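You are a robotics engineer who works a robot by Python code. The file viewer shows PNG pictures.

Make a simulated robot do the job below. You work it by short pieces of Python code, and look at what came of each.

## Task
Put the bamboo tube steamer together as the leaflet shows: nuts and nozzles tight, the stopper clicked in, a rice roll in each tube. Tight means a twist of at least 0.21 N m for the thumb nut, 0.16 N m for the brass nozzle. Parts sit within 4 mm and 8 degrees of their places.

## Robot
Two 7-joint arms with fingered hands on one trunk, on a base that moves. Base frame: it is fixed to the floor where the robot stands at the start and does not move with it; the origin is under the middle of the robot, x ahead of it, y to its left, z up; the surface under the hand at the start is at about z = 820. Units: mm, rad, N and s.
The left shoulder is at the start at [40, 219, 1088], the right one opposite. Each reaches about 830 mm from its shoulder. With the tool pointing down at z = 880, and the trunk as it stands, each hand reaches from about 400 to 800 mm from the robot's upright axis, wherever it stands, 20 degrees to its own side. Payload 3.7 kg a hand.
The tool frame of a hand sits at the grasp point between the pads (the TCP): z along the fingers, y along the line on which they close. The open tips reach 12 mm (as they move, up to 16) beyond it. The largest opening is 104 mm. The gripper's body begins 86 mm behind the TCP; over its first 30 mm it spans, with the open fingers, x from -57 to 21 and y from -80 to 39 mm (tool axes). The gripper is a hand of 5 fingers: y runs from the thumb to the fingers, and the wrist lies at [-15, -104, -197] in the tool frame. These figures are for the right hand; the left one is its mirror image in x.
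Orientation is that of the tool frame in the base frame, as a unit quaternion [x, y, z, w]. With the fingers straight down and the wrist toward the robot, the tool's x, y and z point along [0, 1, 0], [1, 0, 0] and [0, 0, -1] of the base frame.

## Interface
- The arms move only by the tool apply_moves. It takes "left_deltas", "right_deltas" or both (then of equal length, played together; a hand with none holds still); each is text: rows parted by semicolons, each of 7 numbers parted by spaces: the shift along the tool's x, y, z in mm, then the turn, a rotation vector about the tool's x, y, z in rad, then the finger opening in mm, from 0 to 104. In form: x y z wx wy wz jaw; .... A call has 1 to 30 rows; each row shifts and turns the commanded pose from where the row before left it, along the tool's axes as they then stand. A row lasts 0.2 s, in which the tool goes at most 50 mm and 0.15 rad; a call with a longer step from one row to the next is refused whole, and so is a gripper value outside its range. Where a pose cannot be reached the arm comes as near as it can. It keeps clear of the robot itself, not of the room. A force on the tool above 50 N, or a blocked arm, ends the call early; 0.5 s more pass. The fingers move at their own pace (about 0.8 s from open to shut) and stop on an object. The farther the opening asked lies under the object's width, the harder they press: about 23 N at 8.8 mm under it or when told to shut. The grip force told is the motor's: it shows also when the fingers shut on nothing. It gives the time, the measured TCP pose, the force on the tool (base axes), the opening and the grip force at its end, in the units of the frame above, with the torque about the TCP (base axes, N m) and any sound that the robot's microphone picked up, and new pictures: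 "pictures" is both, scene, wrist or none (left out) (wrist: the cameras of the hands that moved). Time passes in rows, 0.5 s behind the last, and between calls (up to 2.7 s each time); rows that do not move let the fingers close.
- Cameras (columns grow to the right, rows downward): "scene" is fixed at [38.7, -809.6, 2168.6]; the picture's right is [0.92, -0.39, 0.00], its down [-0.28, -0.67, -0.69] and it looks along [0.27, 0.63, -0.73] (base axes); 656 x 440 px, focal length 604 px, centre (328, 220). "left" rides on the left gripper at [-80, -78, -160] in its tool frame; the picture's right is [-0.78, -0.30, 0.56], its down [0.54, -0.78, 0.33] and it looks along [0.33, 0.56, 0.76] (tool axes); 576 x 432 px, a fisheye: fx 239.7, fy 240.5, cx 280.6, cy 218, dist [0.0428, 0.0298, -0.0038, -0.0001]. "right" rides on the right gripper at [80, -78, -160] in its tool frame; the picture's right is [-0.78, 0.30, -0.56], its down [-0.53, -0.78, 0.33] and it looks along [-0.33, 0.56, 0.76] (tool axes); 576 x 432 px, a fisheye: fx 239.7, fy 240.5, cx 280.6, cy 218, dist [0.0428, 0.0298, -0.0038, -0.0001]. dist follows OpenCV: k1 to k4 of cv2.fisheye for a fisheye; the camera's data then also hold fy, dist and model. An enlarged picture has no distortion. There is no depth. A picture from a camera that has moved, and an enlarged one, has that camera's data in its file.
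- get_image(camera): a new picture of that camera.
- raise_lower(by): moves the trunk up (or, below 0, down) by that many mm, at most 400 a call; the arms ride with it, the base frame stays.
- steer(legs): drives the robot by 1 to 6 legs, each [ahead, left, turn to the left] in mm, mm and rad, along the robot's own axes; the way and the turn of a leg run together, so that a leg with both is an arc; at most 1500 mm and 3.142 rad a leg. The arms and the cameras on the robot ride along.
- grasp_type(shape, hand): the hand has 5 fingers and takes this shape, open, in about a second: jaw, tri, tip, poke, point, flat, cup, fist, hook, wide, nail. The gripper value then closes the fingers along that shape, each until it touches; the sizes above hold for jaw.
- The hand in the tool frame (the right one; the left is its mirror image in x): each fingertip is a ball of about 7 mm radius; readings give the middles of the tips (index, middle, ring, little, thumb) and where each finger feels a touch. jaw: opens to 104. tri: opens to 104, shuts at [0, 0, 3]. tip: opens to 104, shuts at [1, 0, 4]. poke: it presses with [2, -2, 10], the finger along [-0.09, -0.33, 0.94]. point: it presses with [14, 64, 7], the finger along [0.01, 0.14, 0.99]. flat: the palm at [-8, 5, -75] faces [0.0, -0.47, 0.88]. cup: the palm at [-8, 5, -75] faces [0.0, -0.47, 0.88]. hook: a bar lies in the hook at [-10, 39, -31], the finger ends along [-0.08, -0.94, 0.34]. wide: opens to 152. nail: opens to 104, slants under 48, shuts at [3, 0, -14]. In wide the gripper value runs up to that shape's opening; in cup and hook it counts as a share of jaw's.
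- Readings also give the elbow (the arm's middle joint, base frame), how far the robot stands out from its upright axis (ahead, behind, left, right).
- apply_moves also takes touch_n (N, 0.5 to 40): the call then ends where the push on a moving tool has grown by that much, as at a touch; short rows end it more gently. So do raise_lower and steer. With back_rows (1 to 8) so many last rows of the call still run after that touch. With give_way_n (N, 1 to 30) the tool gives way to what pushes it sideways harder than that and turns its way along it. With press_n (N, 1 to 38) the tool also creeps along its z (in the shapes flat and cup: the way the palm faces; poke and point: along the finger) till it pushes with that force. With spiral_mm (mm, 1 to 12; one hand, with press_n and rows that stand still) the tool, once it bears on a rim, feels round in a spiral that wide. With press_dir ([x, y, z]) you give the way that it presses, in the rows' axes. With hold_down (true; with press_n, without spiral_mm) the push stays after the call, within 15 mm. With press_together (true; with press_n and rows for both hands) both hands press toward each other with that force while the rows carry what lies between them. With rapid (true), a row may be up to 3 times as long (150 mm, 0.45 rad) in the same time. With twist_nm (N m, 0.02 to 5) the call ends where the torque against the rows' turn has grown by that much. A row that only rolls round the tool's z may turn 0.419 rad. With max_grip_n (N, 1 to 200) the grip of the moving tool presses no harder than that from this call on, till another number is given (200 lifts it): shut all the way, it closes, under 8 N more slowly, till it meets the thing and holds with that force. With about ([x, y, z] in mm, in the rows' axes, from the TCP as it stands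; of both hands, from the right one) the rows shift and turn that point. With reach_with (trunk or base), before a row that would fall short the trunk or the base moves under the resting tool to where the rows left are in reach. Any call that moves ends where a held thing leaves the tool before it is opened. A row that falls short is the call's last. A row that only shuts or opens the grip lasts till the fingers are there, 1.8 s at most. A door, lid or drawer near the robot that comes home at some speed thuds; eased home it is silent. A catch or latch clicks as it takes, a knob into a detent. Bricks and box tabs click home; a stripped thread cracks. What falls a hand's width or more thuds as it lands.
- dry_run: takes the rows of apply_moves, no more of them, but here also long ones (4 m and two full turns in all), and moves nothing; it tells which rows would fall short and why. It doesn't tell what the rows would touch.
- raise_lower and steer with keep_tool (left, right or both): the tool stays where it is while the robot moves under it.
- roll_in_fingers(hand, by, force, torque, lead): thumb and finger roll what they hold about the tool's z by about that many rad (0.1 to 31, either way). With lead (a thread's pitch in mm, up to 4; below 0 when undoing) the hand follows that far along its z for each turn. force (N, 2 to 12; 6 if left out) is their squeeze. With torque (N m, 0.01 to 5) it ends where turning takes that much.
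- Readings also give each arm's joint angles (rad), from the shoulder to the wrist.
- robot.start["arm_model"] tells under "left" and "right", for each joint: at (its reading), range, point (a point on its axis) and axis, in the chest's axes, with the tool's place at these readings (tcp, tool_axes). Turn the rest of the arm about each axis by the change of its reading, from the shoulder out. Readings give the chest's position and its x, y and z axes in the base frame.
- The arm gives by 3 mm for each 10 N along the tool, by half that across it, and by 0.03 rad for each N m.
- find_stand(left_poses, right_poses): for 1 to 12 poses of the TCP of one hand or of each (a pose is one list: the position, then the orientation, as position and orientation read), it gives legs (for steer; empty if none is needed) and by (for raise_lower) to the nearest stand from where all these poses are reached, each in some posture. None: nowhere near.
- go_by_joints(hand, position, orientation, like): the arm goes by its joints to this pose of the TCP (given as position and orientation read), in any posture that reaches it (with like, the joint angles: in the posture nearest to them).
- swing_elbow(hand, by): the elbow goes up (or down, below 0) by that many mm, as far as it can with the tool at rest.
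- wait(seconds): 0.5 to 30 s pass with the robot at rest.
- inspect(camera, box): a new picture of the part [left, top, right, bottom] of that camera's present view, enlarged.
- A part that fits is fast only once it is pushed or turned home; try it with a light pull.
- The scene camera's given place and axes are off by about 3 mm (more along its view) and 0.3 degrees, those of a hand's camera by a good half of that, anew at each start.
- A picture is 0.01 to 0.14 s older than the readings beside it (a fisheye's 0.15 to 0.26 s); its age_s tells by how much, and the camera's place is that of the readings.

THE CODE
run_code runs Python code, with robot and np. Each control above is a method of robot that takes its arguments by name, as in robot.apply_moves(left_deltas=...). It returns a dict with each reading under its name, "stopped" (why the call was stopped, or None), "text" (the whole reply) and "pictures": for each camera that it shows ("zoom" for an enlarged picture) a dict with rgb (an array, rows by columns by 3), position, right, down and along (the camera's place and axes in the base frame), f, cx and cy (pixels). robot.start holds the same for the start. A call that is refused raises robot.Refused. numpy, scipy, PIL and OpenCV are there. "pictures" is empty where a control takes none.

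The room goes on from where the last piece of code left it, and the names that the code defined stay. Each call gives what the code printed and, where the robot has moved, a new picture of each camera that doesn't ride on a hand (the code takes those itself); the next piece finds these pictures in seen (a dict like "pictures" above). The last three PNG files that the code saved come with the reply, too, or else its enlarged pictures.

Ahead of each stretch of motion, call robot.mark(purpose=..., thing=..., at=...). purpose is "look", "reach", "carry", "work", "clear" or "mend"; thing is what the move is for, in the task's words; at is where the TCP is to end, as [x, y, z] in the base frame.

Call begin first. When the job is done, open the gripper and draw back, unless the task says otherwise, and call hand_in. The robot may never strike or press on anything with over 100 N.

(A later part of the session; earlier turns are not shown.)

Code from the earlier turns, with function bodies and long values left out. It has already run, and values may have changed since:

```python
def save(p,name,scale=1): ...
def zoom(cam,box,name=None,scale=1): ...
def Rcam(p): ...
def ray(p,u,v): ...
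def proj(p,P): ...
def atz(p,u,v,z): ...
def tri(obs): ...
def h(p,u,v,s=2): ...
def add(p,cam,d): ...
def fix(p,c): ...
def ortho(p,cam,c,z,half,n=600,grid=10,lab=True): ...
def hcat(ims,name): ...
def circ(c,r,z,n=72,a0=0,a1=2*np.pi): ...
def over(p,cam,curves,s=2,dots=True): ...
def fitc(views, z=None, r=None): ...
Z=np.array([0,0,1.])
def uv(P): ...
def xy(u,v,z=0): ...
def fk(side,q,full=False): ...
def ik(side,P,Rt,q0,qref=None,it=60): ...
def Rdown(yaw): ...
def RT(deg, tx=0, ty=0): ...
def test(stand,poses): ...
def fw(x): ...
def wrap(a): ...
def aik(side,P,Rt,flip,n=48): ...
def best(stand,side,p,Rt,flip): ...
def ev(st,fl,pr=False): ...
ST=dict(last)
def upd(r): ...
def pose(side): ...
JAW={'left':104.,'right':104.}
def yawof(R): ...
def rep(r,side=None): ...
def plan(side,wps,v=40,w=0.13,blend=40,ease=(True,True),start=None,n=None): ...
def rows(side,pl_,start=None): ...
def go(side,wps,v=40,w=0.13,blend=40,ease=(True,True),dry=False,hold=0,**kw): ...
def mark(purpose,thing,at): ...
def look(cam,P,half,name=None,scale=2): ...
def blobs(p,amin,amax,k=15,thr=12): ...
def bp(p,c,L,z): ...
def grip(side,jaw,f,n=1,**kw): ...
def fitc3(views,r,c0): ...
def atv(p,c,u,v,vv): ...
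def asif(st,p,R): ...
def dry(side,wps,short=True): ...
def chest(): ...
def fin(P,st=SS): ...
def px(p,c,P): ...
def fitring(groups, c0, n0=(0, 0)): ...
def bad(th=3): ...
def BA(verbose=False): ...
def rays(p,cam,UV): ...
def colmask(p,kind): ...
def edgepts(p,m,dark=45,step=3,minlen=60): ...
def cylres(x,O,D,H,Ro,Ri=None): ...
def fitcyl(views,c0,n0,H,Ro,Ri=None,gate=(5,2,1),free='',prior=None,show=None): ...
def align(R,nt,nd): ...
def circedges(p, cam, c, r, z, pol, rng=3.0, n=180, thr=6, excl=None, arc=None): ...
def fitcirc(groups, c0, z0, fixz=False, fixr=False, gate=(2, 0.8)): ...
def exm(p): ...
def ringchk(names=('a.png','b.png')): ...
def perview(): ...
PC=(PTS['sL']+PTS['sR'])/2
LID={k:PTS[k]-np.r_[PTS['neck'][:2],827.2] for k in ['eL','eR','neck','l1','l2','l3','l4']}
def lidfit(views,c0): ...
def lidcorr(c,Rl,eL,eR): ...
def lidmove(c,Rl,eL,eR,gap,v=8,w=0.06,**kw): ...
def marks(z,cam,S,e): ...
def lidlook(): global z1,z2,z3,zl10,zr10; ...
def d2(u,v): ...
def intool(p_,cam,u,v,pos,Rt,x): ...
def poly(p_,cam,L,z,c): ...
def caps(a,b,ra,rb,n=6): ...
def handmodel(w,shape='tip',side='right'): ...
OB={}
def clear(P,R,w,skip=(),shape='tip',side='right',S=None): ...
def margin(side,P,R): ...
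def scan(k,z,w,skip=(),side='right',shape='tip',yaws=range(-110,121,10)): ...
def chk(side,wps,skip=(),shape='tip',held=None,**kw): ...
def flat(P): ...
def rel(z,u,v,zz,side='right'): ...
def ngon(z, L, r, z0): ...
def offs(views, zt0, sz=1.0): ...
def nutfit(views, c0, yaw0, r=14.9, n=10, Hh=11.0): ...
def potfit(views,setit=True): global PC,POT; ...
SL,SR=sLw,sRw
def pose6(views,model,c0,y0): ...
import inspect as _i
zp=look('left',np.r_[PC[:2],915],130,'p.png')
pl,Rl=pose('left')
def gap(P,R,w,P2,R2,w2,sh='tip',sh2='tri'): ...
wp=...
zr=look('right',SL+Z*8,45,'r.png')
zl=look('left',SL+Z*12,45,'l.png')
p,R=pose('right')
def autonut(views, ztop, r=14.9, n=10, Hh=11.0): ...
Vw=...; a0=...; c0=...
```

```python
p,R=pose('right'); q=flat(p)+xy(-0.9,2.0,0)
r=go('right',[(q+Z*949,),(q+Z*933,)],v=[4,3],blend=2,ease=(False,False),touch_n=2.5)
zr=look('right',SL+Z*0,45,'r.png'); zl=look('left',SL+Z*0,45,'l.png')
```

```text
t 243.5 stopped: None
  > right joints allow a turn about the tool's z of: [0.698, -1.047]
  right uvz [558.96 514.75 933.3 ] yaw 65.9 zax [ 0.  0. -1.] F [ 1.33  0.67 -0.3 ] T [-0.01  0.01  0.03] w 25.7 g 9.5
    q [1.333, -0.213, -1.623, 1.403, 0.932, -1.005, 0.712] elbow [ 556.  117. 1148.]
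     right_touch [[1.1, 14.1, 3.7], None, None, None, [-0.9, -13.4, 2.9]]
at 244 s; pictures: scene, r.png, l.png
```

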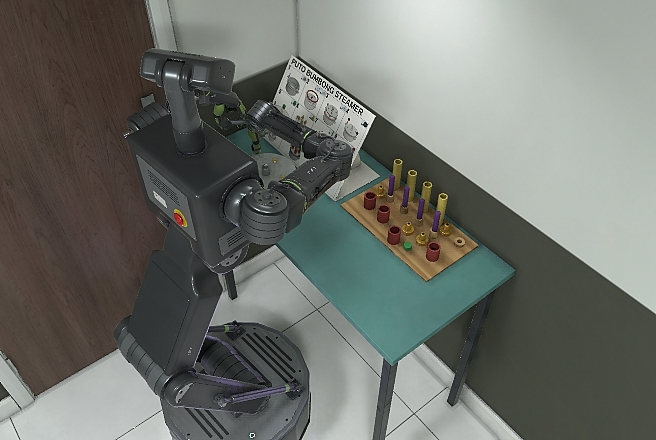

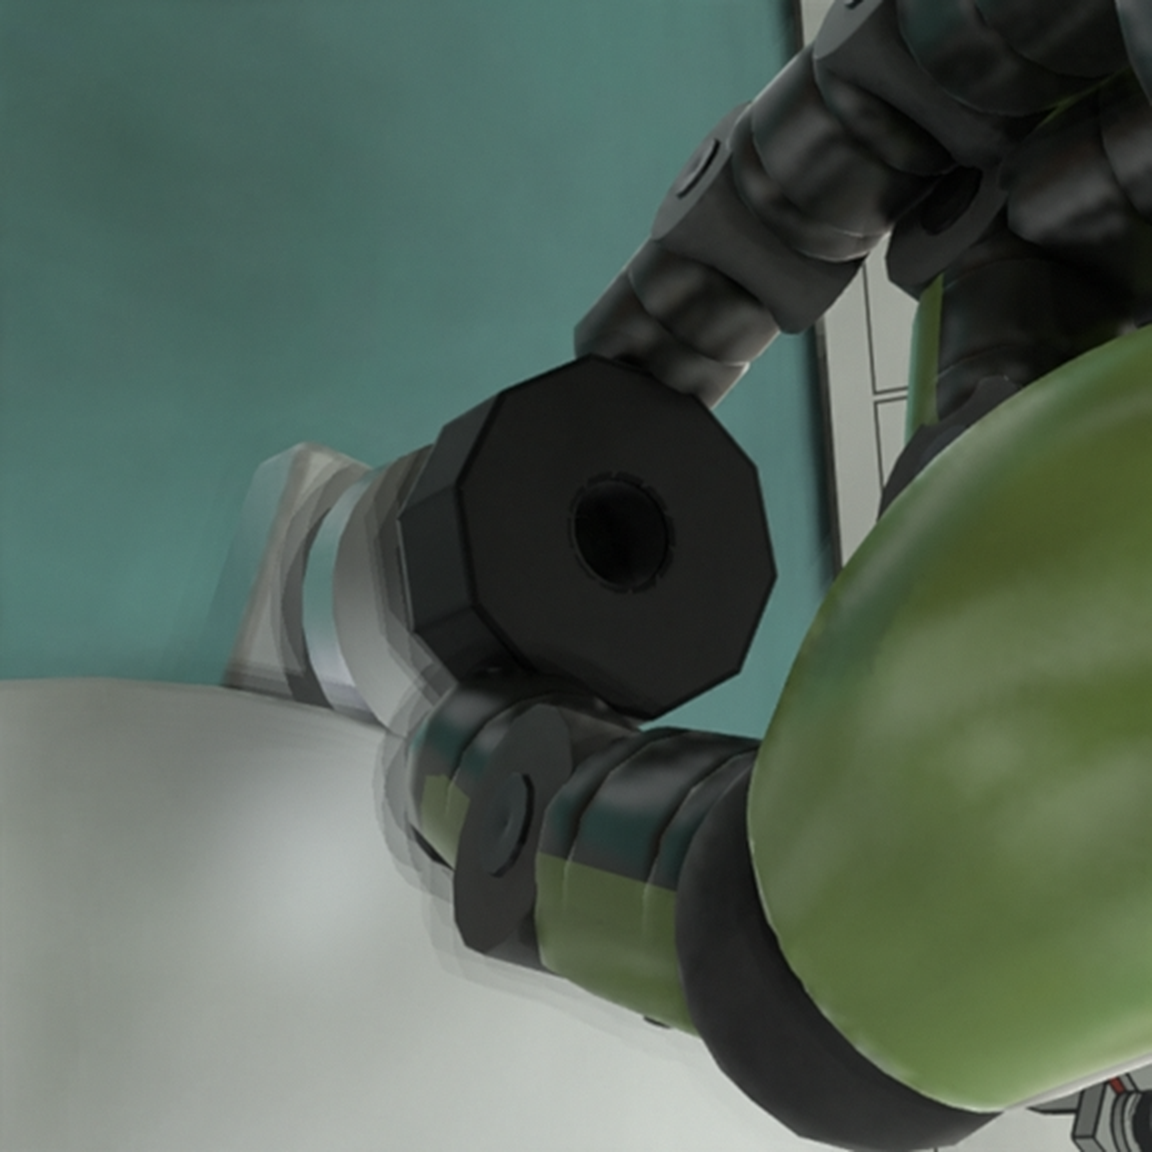

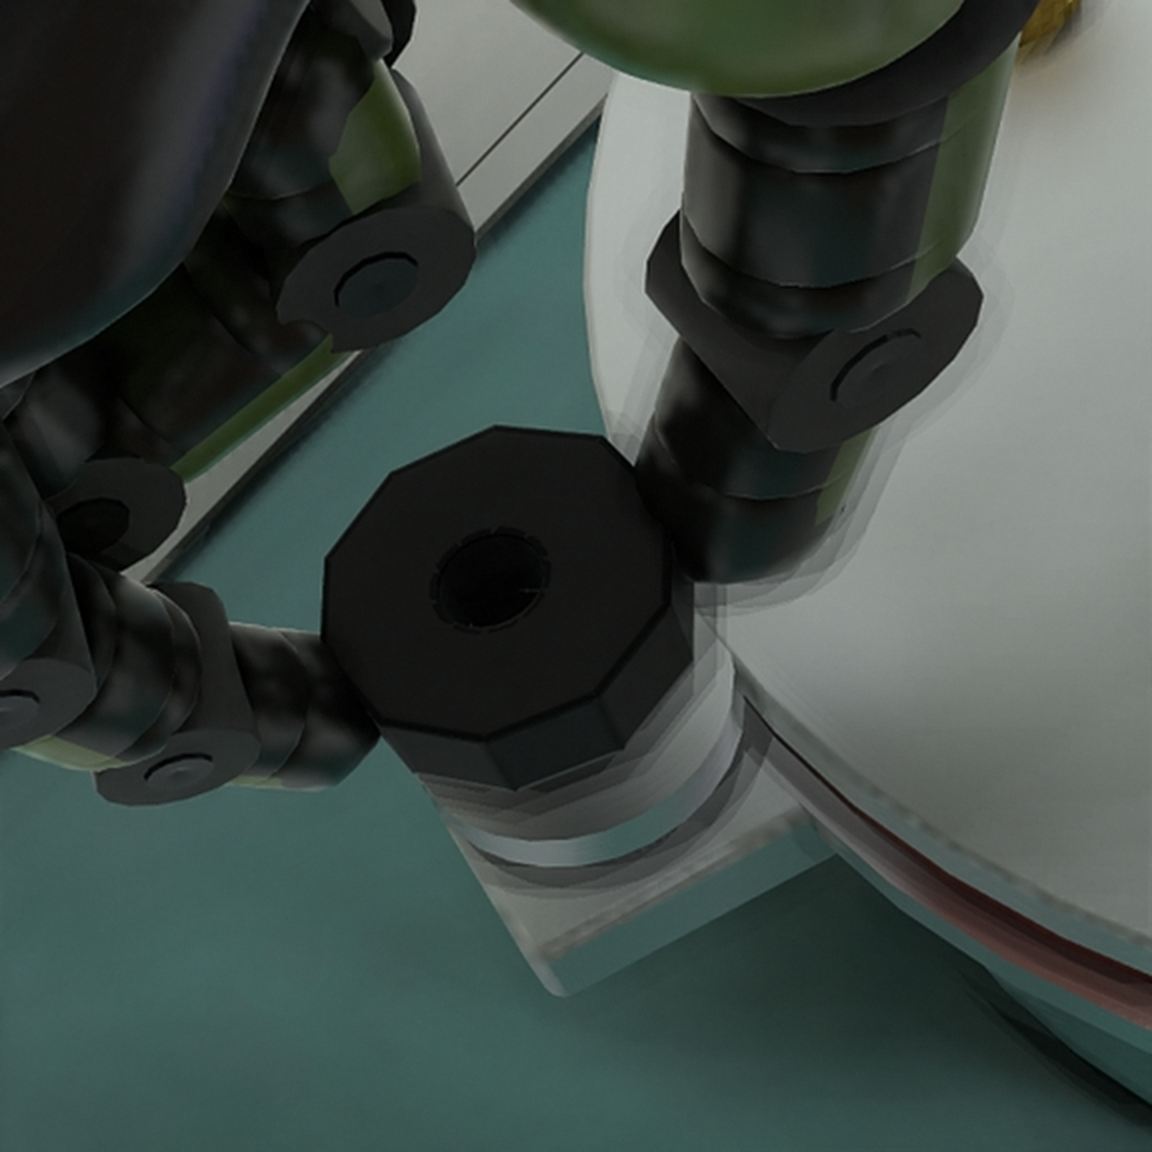

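```python
mark('work','thumb nut',np.r_[SL[:2],926])
r=robot.apply_moves(right_deltas=';'.join(['0 0 1.5 0 0 0 18']*2+['0 0 0 0 0 0 18']*4),press_n=4,hold_down=True); rep(r,'right')
zr=look('right',SL+Z*0,45,'r.png'); zl=look('left',SL+Z*0,45,'l.png')
```

```text
t 245.0 stopped: None
  > right joints allow a turn about the tool's z of: [0.698, -1.047]
  right uvz [558.51 514.97 924.2 ] yaw 65.9 zax [ 0.    0.01 -1.  ] F [0.96 0.46 4.  ] T [0.01 0.02 0.03] w 22.4 g 10.1
    q [1.312, -0.213, -1.635, 1.393, 0.915, -0.988, 0.714] elbow [ 553.  116. 1142.]
     right_mean force [0.7, 0.55, 0.78]
     right_still pressing with 4
     right_touch [[0.4, 15.4, 3.2], None, None, None, [0.1, -14.1, 1.9]]
at 246 s; pictures: scene, r.png, l.png
```

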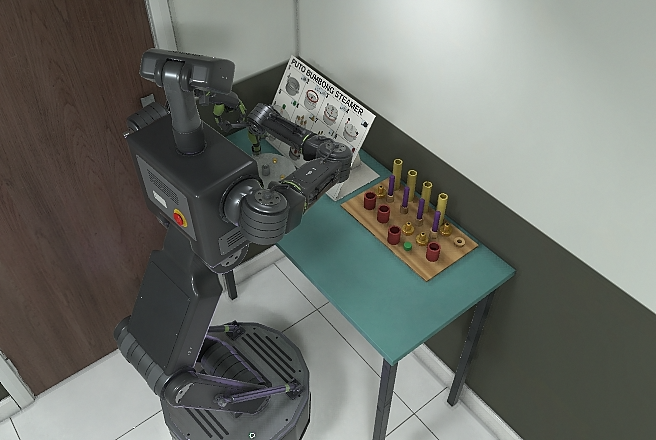

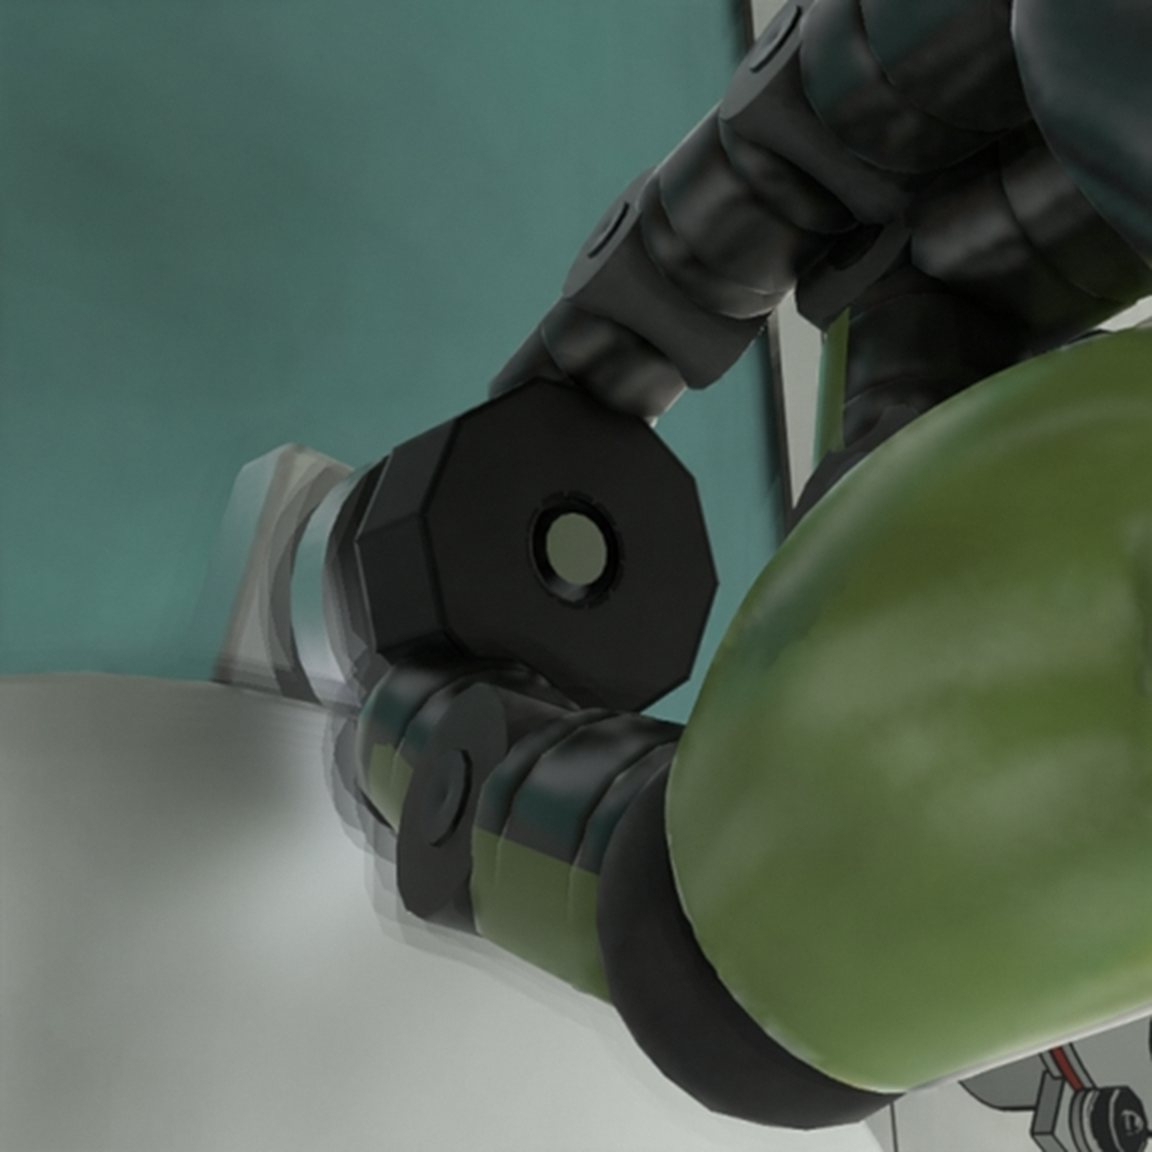

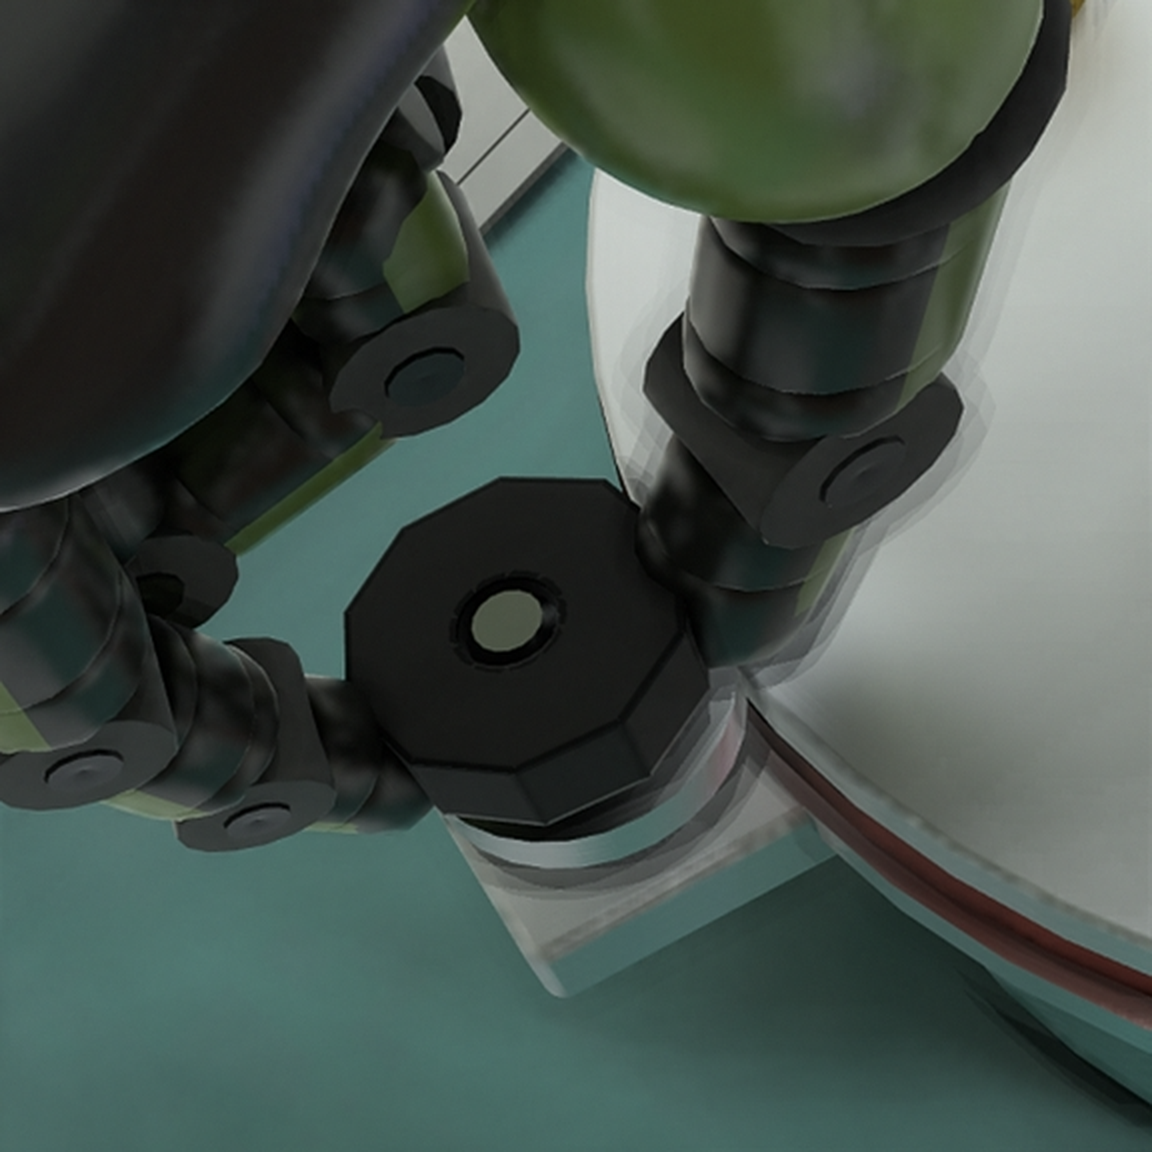

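```python
p,R=pose('right')
rel(zr,577,549,929.3); print(uv(atz(fix(zl,'left'),*h(zl,506,620)[1:],929.3)),R.T@(atz(fix(zl,'left'),*h(zl,506,620)[1:],929.3)-p))
print(ST['right_fingertips'])
Vw,c0,a0=autonut([(zr,(575,549),[((540,376),None),((694,478),None),((719,583),None),((691,679),None),((446,630),(376,651)),((423,516),(357,540)),((459,417),(394,447))]),
 (zl,(508,621),[((502,478),None),((606,480),None),((684,626),(709,687)),((620,722),(647,778)),((517,769),(547,822)),((412,762),(444,812)),((346,612),None),((402,528),None)])],929)
for vv in ([Vw[0]],[Vw[1]],Vw): c,n=nutfit(vv,c0,a0); print('   tool',R.T@(c-p),R.T@n)
tp=np.array(ST['right_fingertips']); hcat([over(z_,z_['cam'],[[p+R@tp[0]],[p+R@tp[4]],[p]]).crop((200,250,900,950)) for z_ in (zr,zl)],'o.png')
```

```text
world [559.63 515.51 929.3 ] tool [-0.81  0.98 -5.09]
[560.55 515.8  929.3 ] [-1.52  1.62 -5.09]
[[0.5, 15.9, 2.5], [-9.0, -2.0, -57.8], [-24.2, -4.1, -66.1], [-37.5, -4.7, -71.1], [0.0, -16.1, 2.0]]
top [558.77 515.12 930.47] n [ 0.01 -0.01  1.  ] H 10.674293945937437 rms 0.05502723346947191
   tool [-0.17  0.28 -6.27] [-0.02  0.   -1.  ]
top [560.29 515.78 929.46] n [ 0.   -0.01  1.  ] H 10.690603054475417 rms 0.08682772373344227
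   tool [-1.29  1.49 -5.25] [-0.01 -0.   -1.  ]
top [560.34 515.65 928.76] n [ 0.   -0.01  1.  ] H 10.828970888206651 rms 0.22045574697999804
   tool [-1.39  1.39 -4.56] [-0.01 -0.   -1.  ]
at 246 s; pictures: o.png
```

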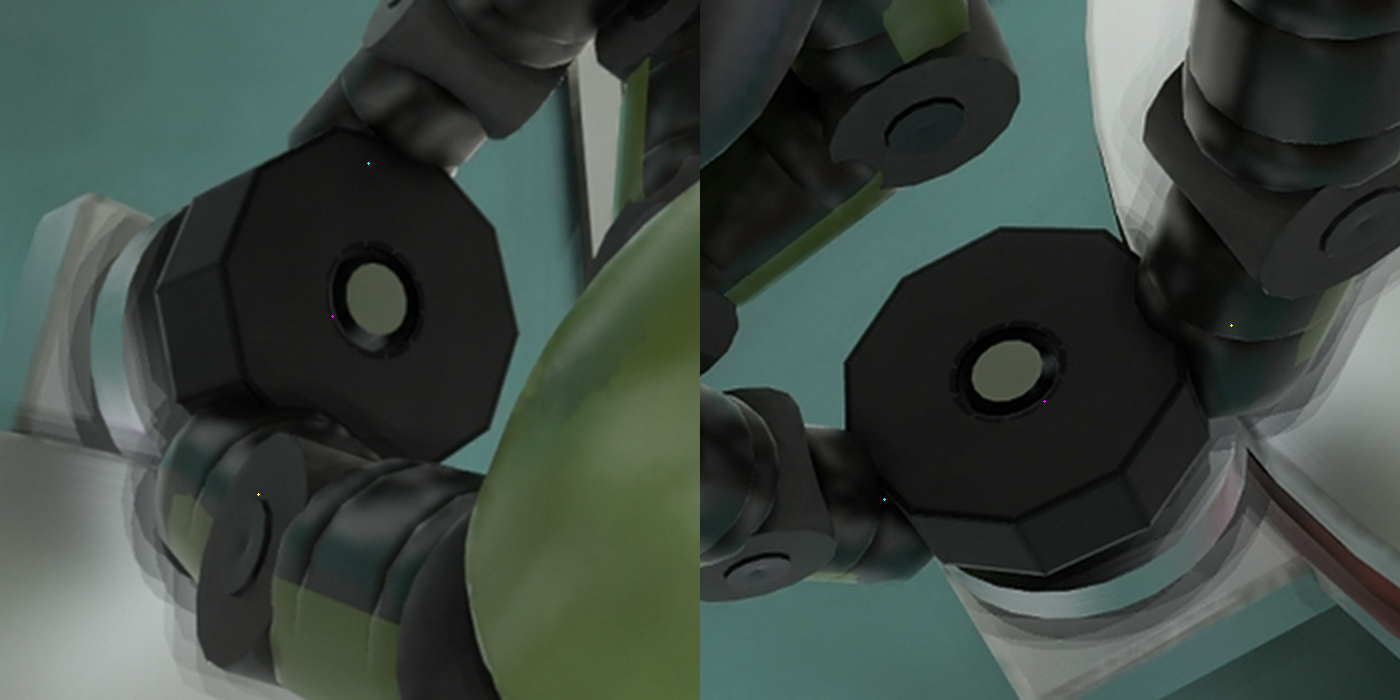

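```python
r=robot.apply_moves(right_deltas='0 0 -1.5 0 0 0 33;-0.8 0.7 -2 0 0 0 33'); JAW['right']=33; rep(r,'right')
r=robot.roll_in_fingers(hand='right',by=4.4,force=4,torque=0.05,lead=1.25); rep(r,'right'); print(ST['right_fingertips'])
zr=look('right',SL+Z*0,45,'r.png'); zl=look('left',SL+Z*0,45,'l.png')
```

```text
t 249.4 stopped: None
  > right joints allow a turn about the tool's z of: [0.698, -1.047]
  right uvz [559.86 515.74 923.  ] yaw 65.9 zax [ 0.  0. -1.] F [ 0.63  1.17 -0.2 ] T [ 0.01 -0.01 -0.01] w 28.1 g 0.0
    q [1.314, -0.215, -1.632, 1.389, 0.918, -0.991, 0.709] elbow [ 553.  115. 1142.]
t 266.0 stopped: None
  > fingers rolled: 4.381
  > strokes: 7
  right uvz [560.16 516.08 922.5 ] yaw 65.9 zax [ 0.  0. -1.] F [-0.48 -1.01 -0.4 ] T [ 0.   -0.02  0.03] w 29.5 g 0.1
    q [1.312, -0.215, -1.632, 1.388, 0.918, -0.99, 0.707] elbow [ 553.  115. 1142.]
     right_mean force [0.09, -0.36, 0.44]
[[7.8, 21.3, 4.9], [-7.6, -4.2, -48.2], [-25.3, -6.1, -54.7], [-34.8, -6.8, -62.2], [-6.6, -23.0, 3.5]]
at 266 s; pictures: scene, r.png, l.png
```

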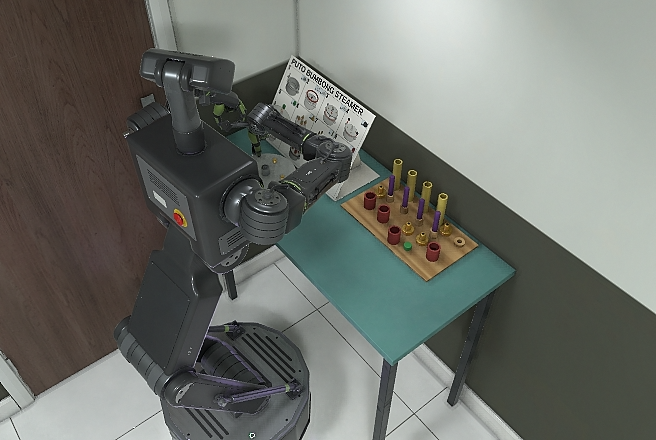

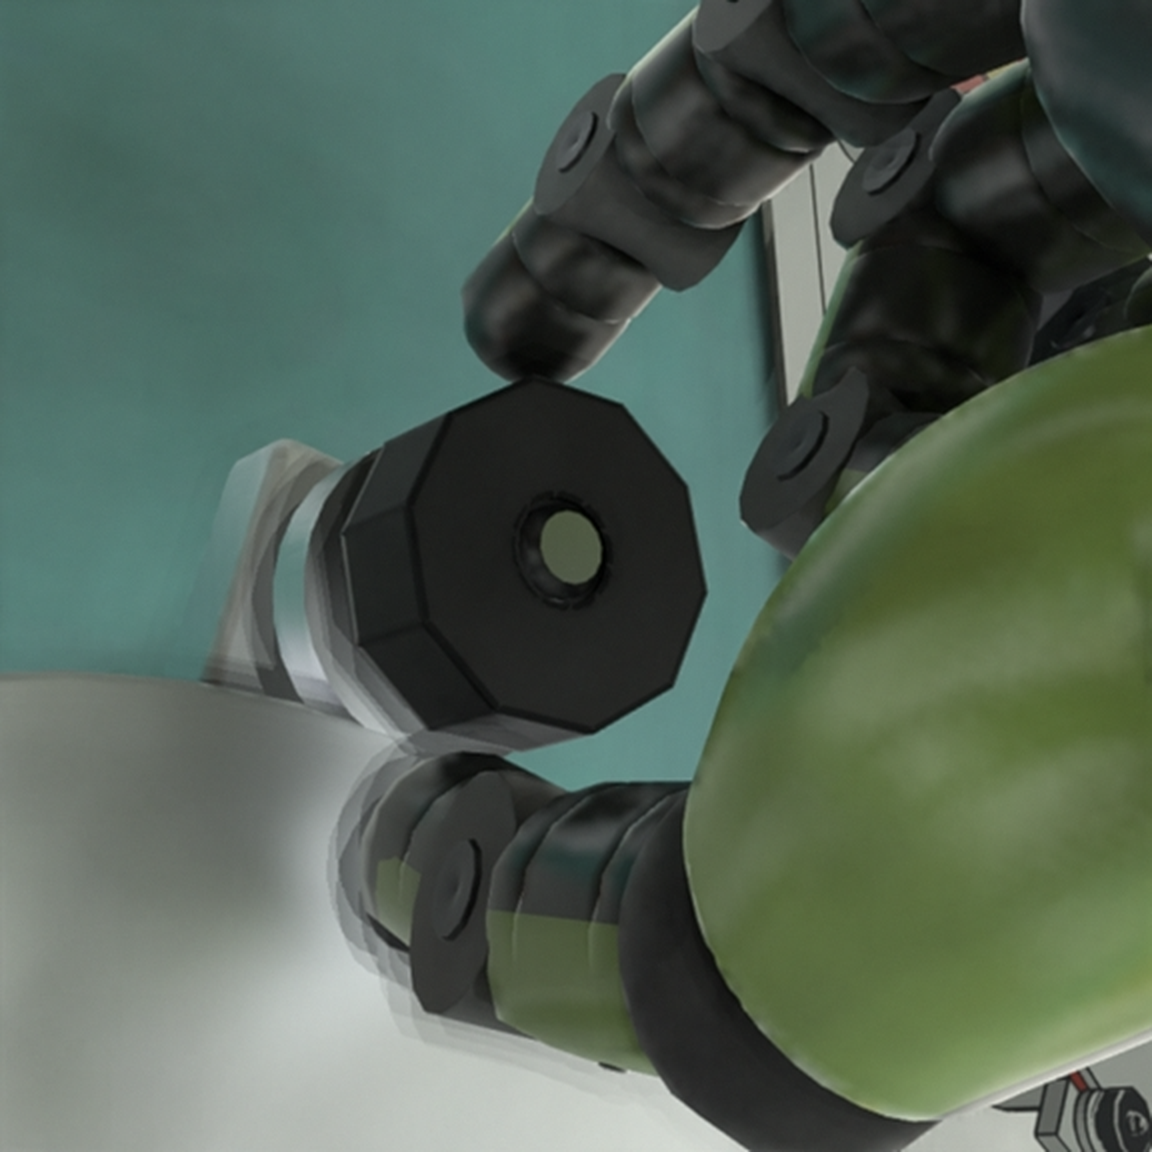

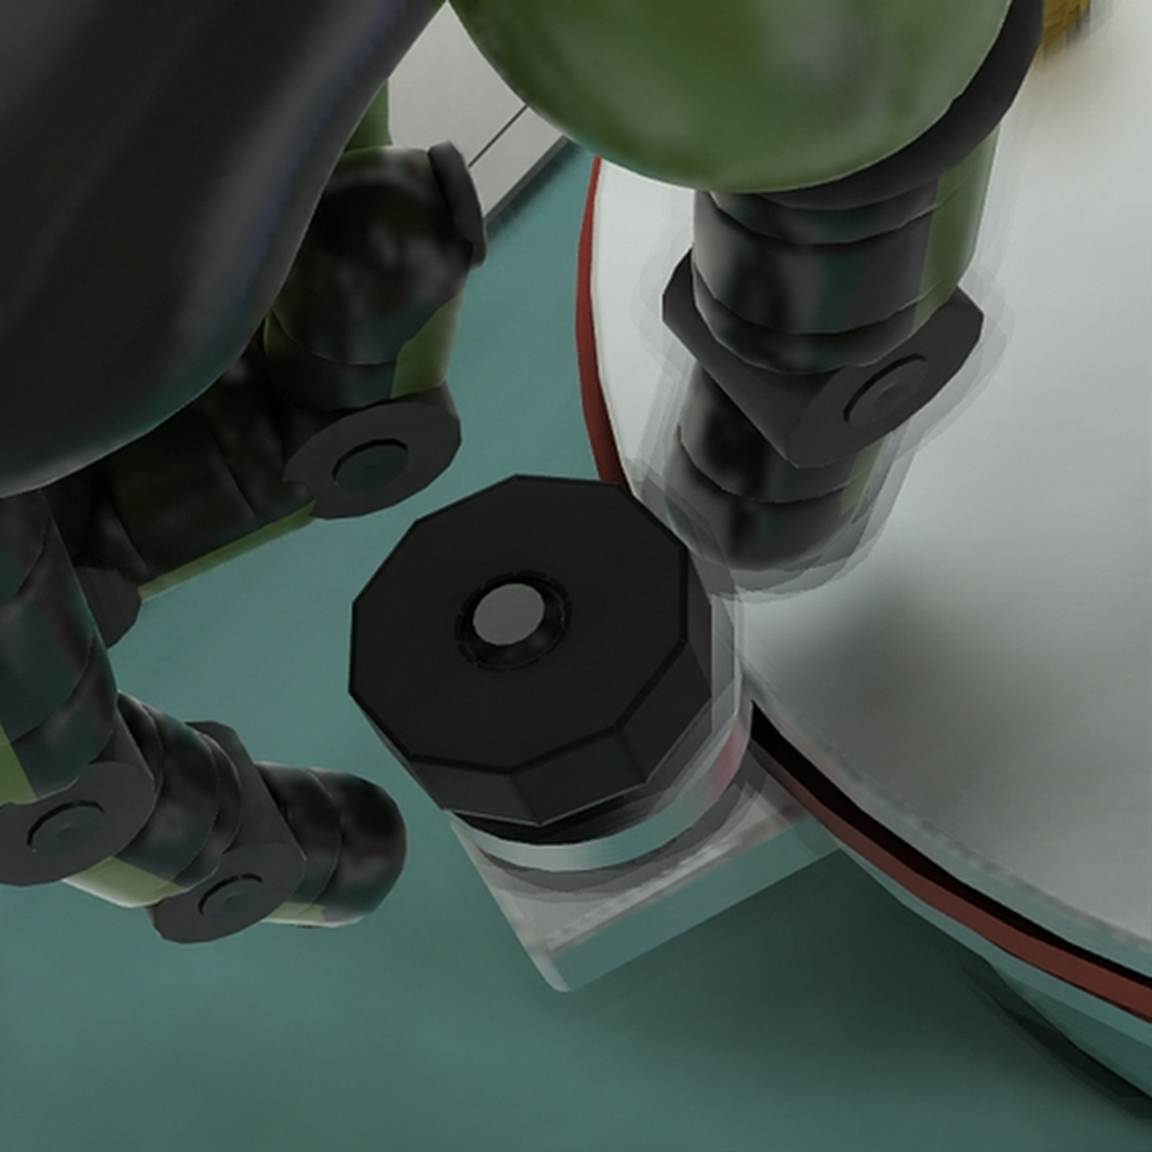

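```python
zl2=look('left',np.r_[PC[:2],905],125,'l.png'); zr2=look('right',np.r_[PC[:2],905],125,'r.png')
zs=look('scene',np.r_[PC[:2],890],130,'s.png')
```

```text
at 266 s; pictures: l.png, r.png, s.png
```

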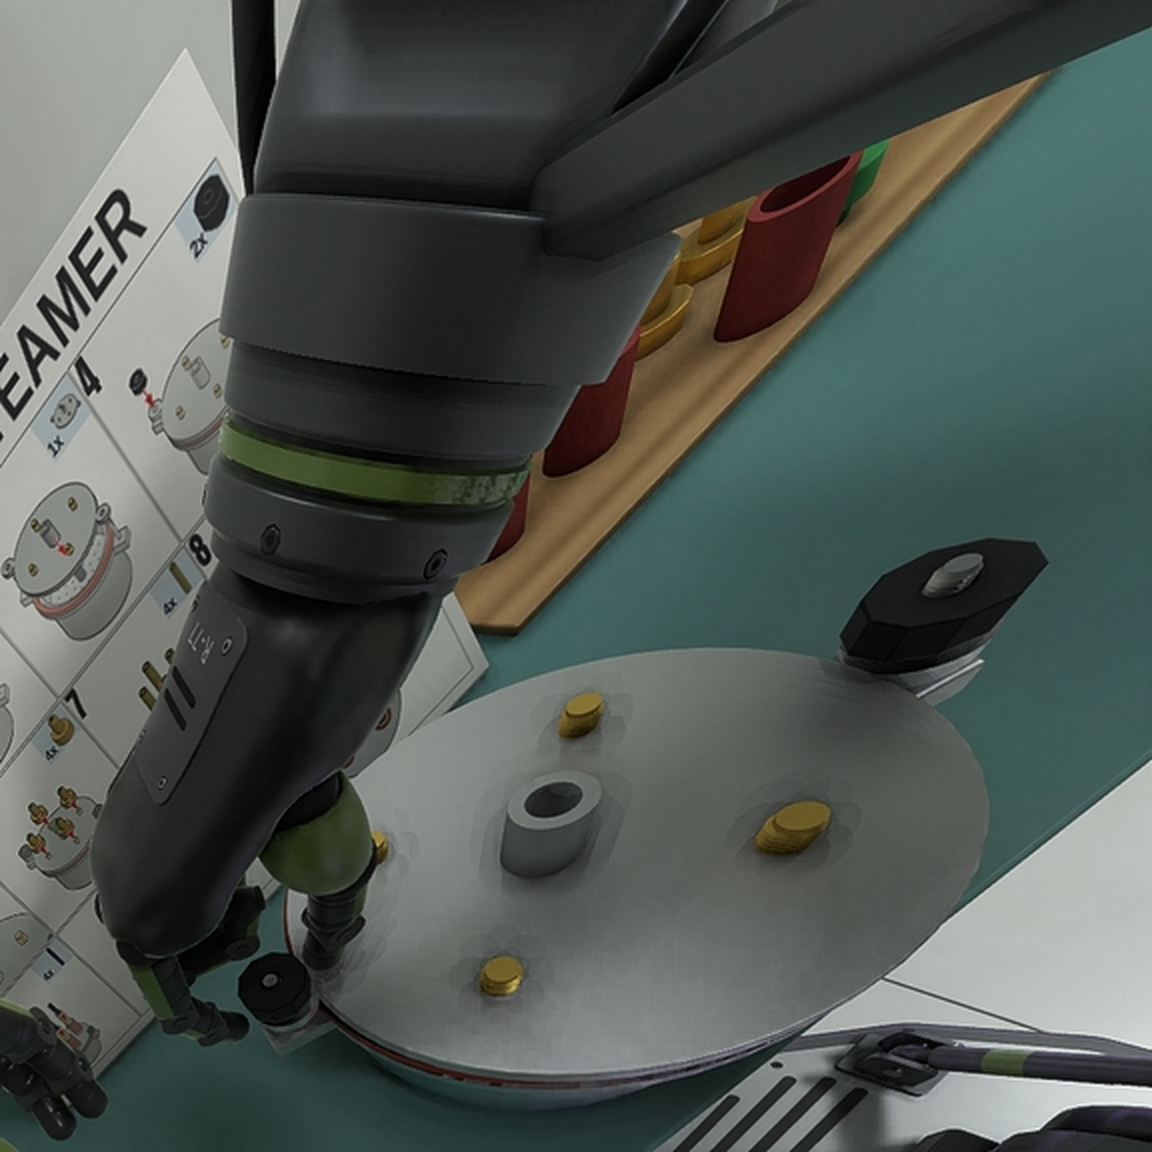

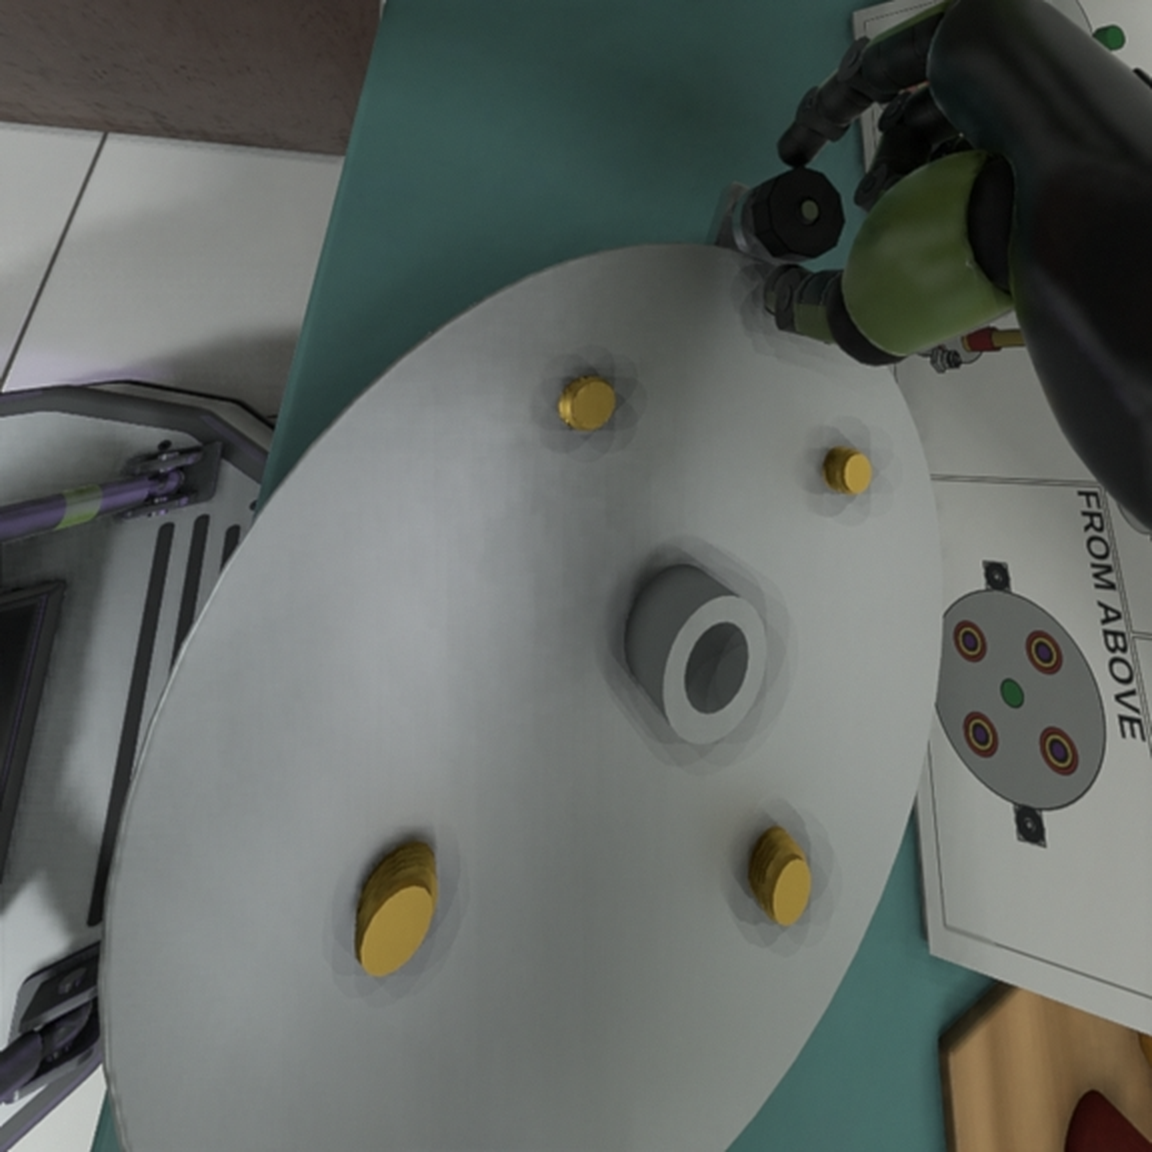

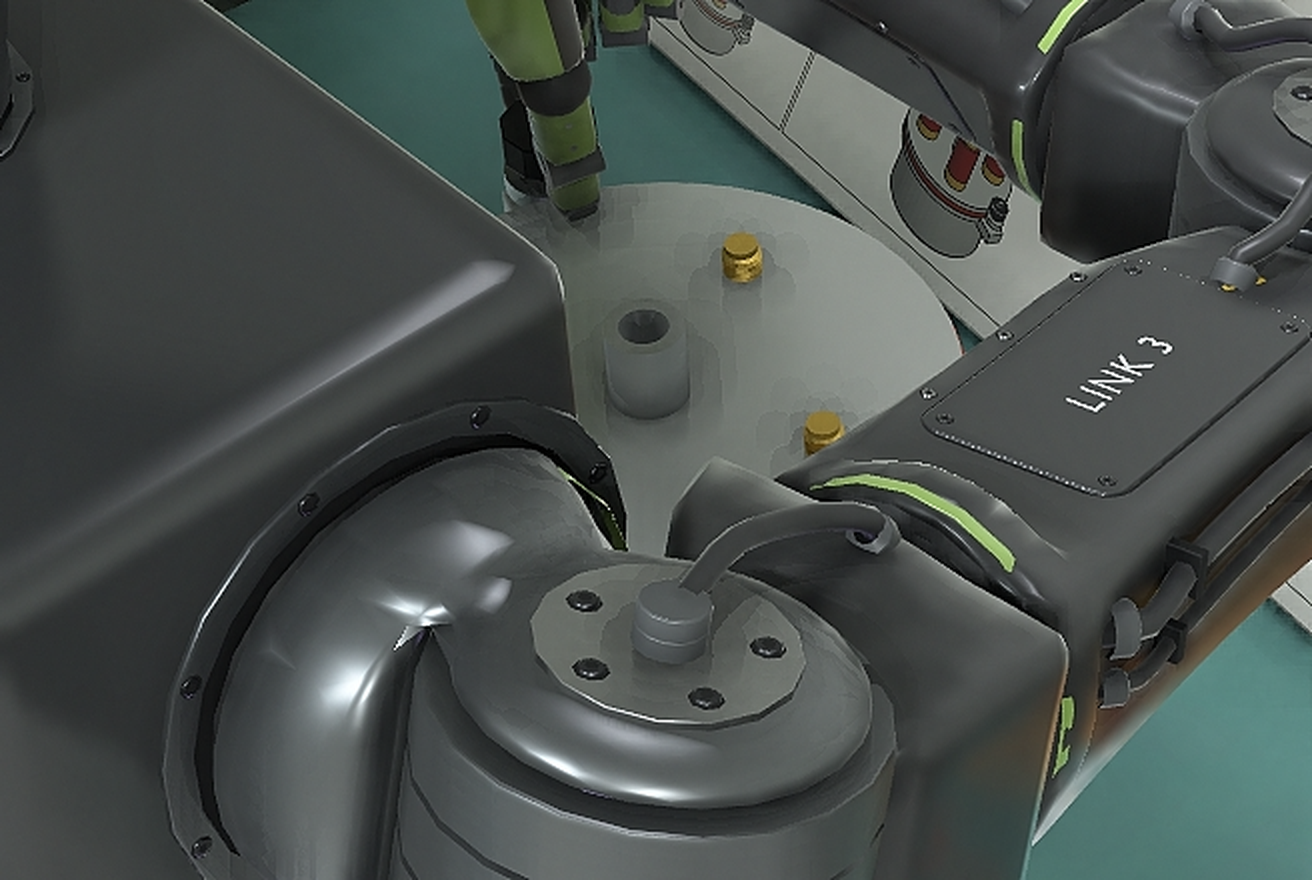

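```python
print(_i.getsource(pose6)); print(LID)
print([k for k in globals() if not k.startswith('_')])
za=look('left',np.r_[PC[:2],0]+xy(-25,85,900),45,'a.png'); zb_=look('left',np.r_[PC[:2],0]+xy(70,55,900),45,'b.png')
```

```text
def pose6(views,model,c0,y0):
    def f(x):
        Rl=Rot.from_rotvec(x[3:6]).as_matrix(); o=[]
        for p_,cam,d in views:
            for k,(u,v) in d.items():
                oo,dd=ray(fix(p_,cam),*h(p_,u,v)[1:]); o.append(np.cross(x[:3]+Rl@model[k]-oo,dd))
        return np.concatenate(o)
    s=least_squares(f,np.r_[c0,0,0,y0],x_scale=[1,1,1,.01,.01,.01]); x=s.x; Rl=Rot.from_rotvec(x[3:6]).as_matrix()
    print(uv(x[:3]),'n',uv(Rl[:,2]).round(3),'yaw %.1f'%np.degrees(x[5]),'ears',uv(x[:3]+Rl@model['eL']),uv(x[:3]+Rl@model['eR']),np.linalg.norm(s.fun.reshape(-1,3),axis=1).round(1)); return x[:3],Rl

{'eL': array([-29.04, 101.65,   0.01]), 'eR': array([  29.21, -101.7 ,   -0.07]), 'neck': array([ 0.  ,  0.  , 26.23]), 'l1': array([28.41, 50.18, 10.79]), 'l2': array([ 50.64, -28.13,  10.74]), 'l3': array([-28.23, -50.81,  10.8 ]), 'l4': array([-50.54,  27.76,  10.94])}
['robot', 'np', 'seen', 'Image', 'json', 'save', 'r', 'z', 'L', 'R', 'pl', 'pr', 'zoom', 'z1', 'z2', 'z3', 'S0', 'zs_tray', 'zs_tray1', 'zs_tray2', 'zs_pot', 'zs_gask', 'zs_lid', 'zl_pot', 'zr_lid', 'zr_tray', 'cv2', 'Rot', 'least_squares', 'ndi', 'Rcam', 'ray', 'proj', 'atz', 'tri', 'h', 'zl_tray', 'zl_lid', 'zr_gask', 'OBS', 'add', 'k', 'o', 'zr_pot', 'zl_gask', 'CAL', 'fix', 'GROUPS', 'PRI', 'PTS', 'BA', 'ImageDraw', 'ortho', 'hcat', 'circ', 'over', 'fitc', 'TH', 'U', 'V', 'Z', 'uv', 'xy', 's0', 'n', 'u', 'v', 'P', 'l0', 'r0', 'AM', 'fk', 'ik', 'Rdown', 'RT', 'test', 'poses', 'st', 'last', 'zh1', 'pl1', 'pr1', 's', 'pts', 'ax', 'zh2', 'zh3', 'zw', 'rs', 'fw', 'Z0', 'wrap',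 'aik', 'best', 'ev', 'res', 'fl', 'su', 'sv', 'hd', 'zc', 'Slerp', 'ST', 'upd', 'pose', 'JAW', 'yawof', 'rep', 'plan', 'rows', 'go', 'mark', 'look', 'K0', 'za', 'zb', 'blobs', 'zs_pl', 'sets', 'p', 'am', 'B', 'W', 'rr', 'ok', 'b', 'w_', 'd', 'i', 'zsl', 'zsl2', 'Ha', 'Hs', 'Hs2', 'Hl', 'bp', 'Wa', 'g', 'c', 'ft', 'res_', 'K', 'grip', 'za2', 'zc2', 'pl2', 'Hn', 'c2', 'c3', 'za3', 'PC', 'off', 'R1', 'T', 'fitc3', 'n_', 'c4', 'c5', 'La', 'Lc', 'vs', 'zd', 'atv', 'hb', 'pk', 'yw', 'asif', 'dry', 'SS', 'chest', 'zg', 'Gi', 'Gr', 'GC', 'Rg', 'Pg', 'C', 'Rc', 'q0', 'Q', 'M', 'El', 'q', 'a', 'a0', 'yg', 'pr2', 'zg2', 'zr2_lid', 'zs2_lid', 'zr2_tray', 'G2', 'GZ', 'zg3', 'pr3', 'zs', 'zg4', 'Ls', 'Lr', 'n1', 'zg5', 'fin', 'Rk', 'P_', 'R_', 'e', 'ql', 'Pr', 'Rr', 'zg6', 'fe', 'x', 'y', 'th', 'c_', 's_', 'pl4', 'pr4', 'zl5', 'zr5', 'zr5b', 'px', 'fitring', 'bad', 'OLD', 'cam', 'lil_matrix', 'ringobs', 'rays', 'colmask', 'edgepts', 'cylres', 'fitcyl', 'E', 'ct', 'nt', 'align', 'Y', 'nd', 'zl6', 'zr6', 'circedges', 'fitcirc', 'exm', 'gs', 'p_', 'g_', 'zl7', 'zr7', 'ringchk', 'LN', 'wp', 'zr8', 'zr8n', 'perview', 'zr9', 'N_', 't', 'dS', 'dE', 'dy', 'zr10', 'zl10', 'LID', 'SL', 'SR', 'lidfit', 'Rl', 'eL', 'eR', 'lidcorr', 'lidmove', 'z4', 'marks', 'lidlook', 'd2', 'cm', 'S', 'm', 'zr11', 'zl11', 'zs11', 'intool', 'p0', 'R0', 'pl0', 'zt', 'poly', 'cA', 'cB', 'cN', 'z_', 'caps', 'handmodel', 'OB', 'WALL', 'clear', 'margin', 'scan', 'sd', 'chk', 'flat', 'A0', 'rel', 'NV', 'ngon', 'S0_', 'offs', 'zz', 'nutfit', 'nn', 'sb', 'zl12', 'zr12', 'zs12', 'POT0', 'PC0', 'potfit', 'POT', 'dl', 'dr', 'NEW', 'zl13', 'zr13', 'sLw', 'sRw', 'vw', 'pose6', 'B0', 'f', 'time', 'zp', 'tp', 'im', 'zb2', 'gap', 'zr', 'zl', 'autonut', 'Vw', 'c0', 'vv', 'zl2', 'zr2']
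at 266 s; pictures: a.png, b.png
```

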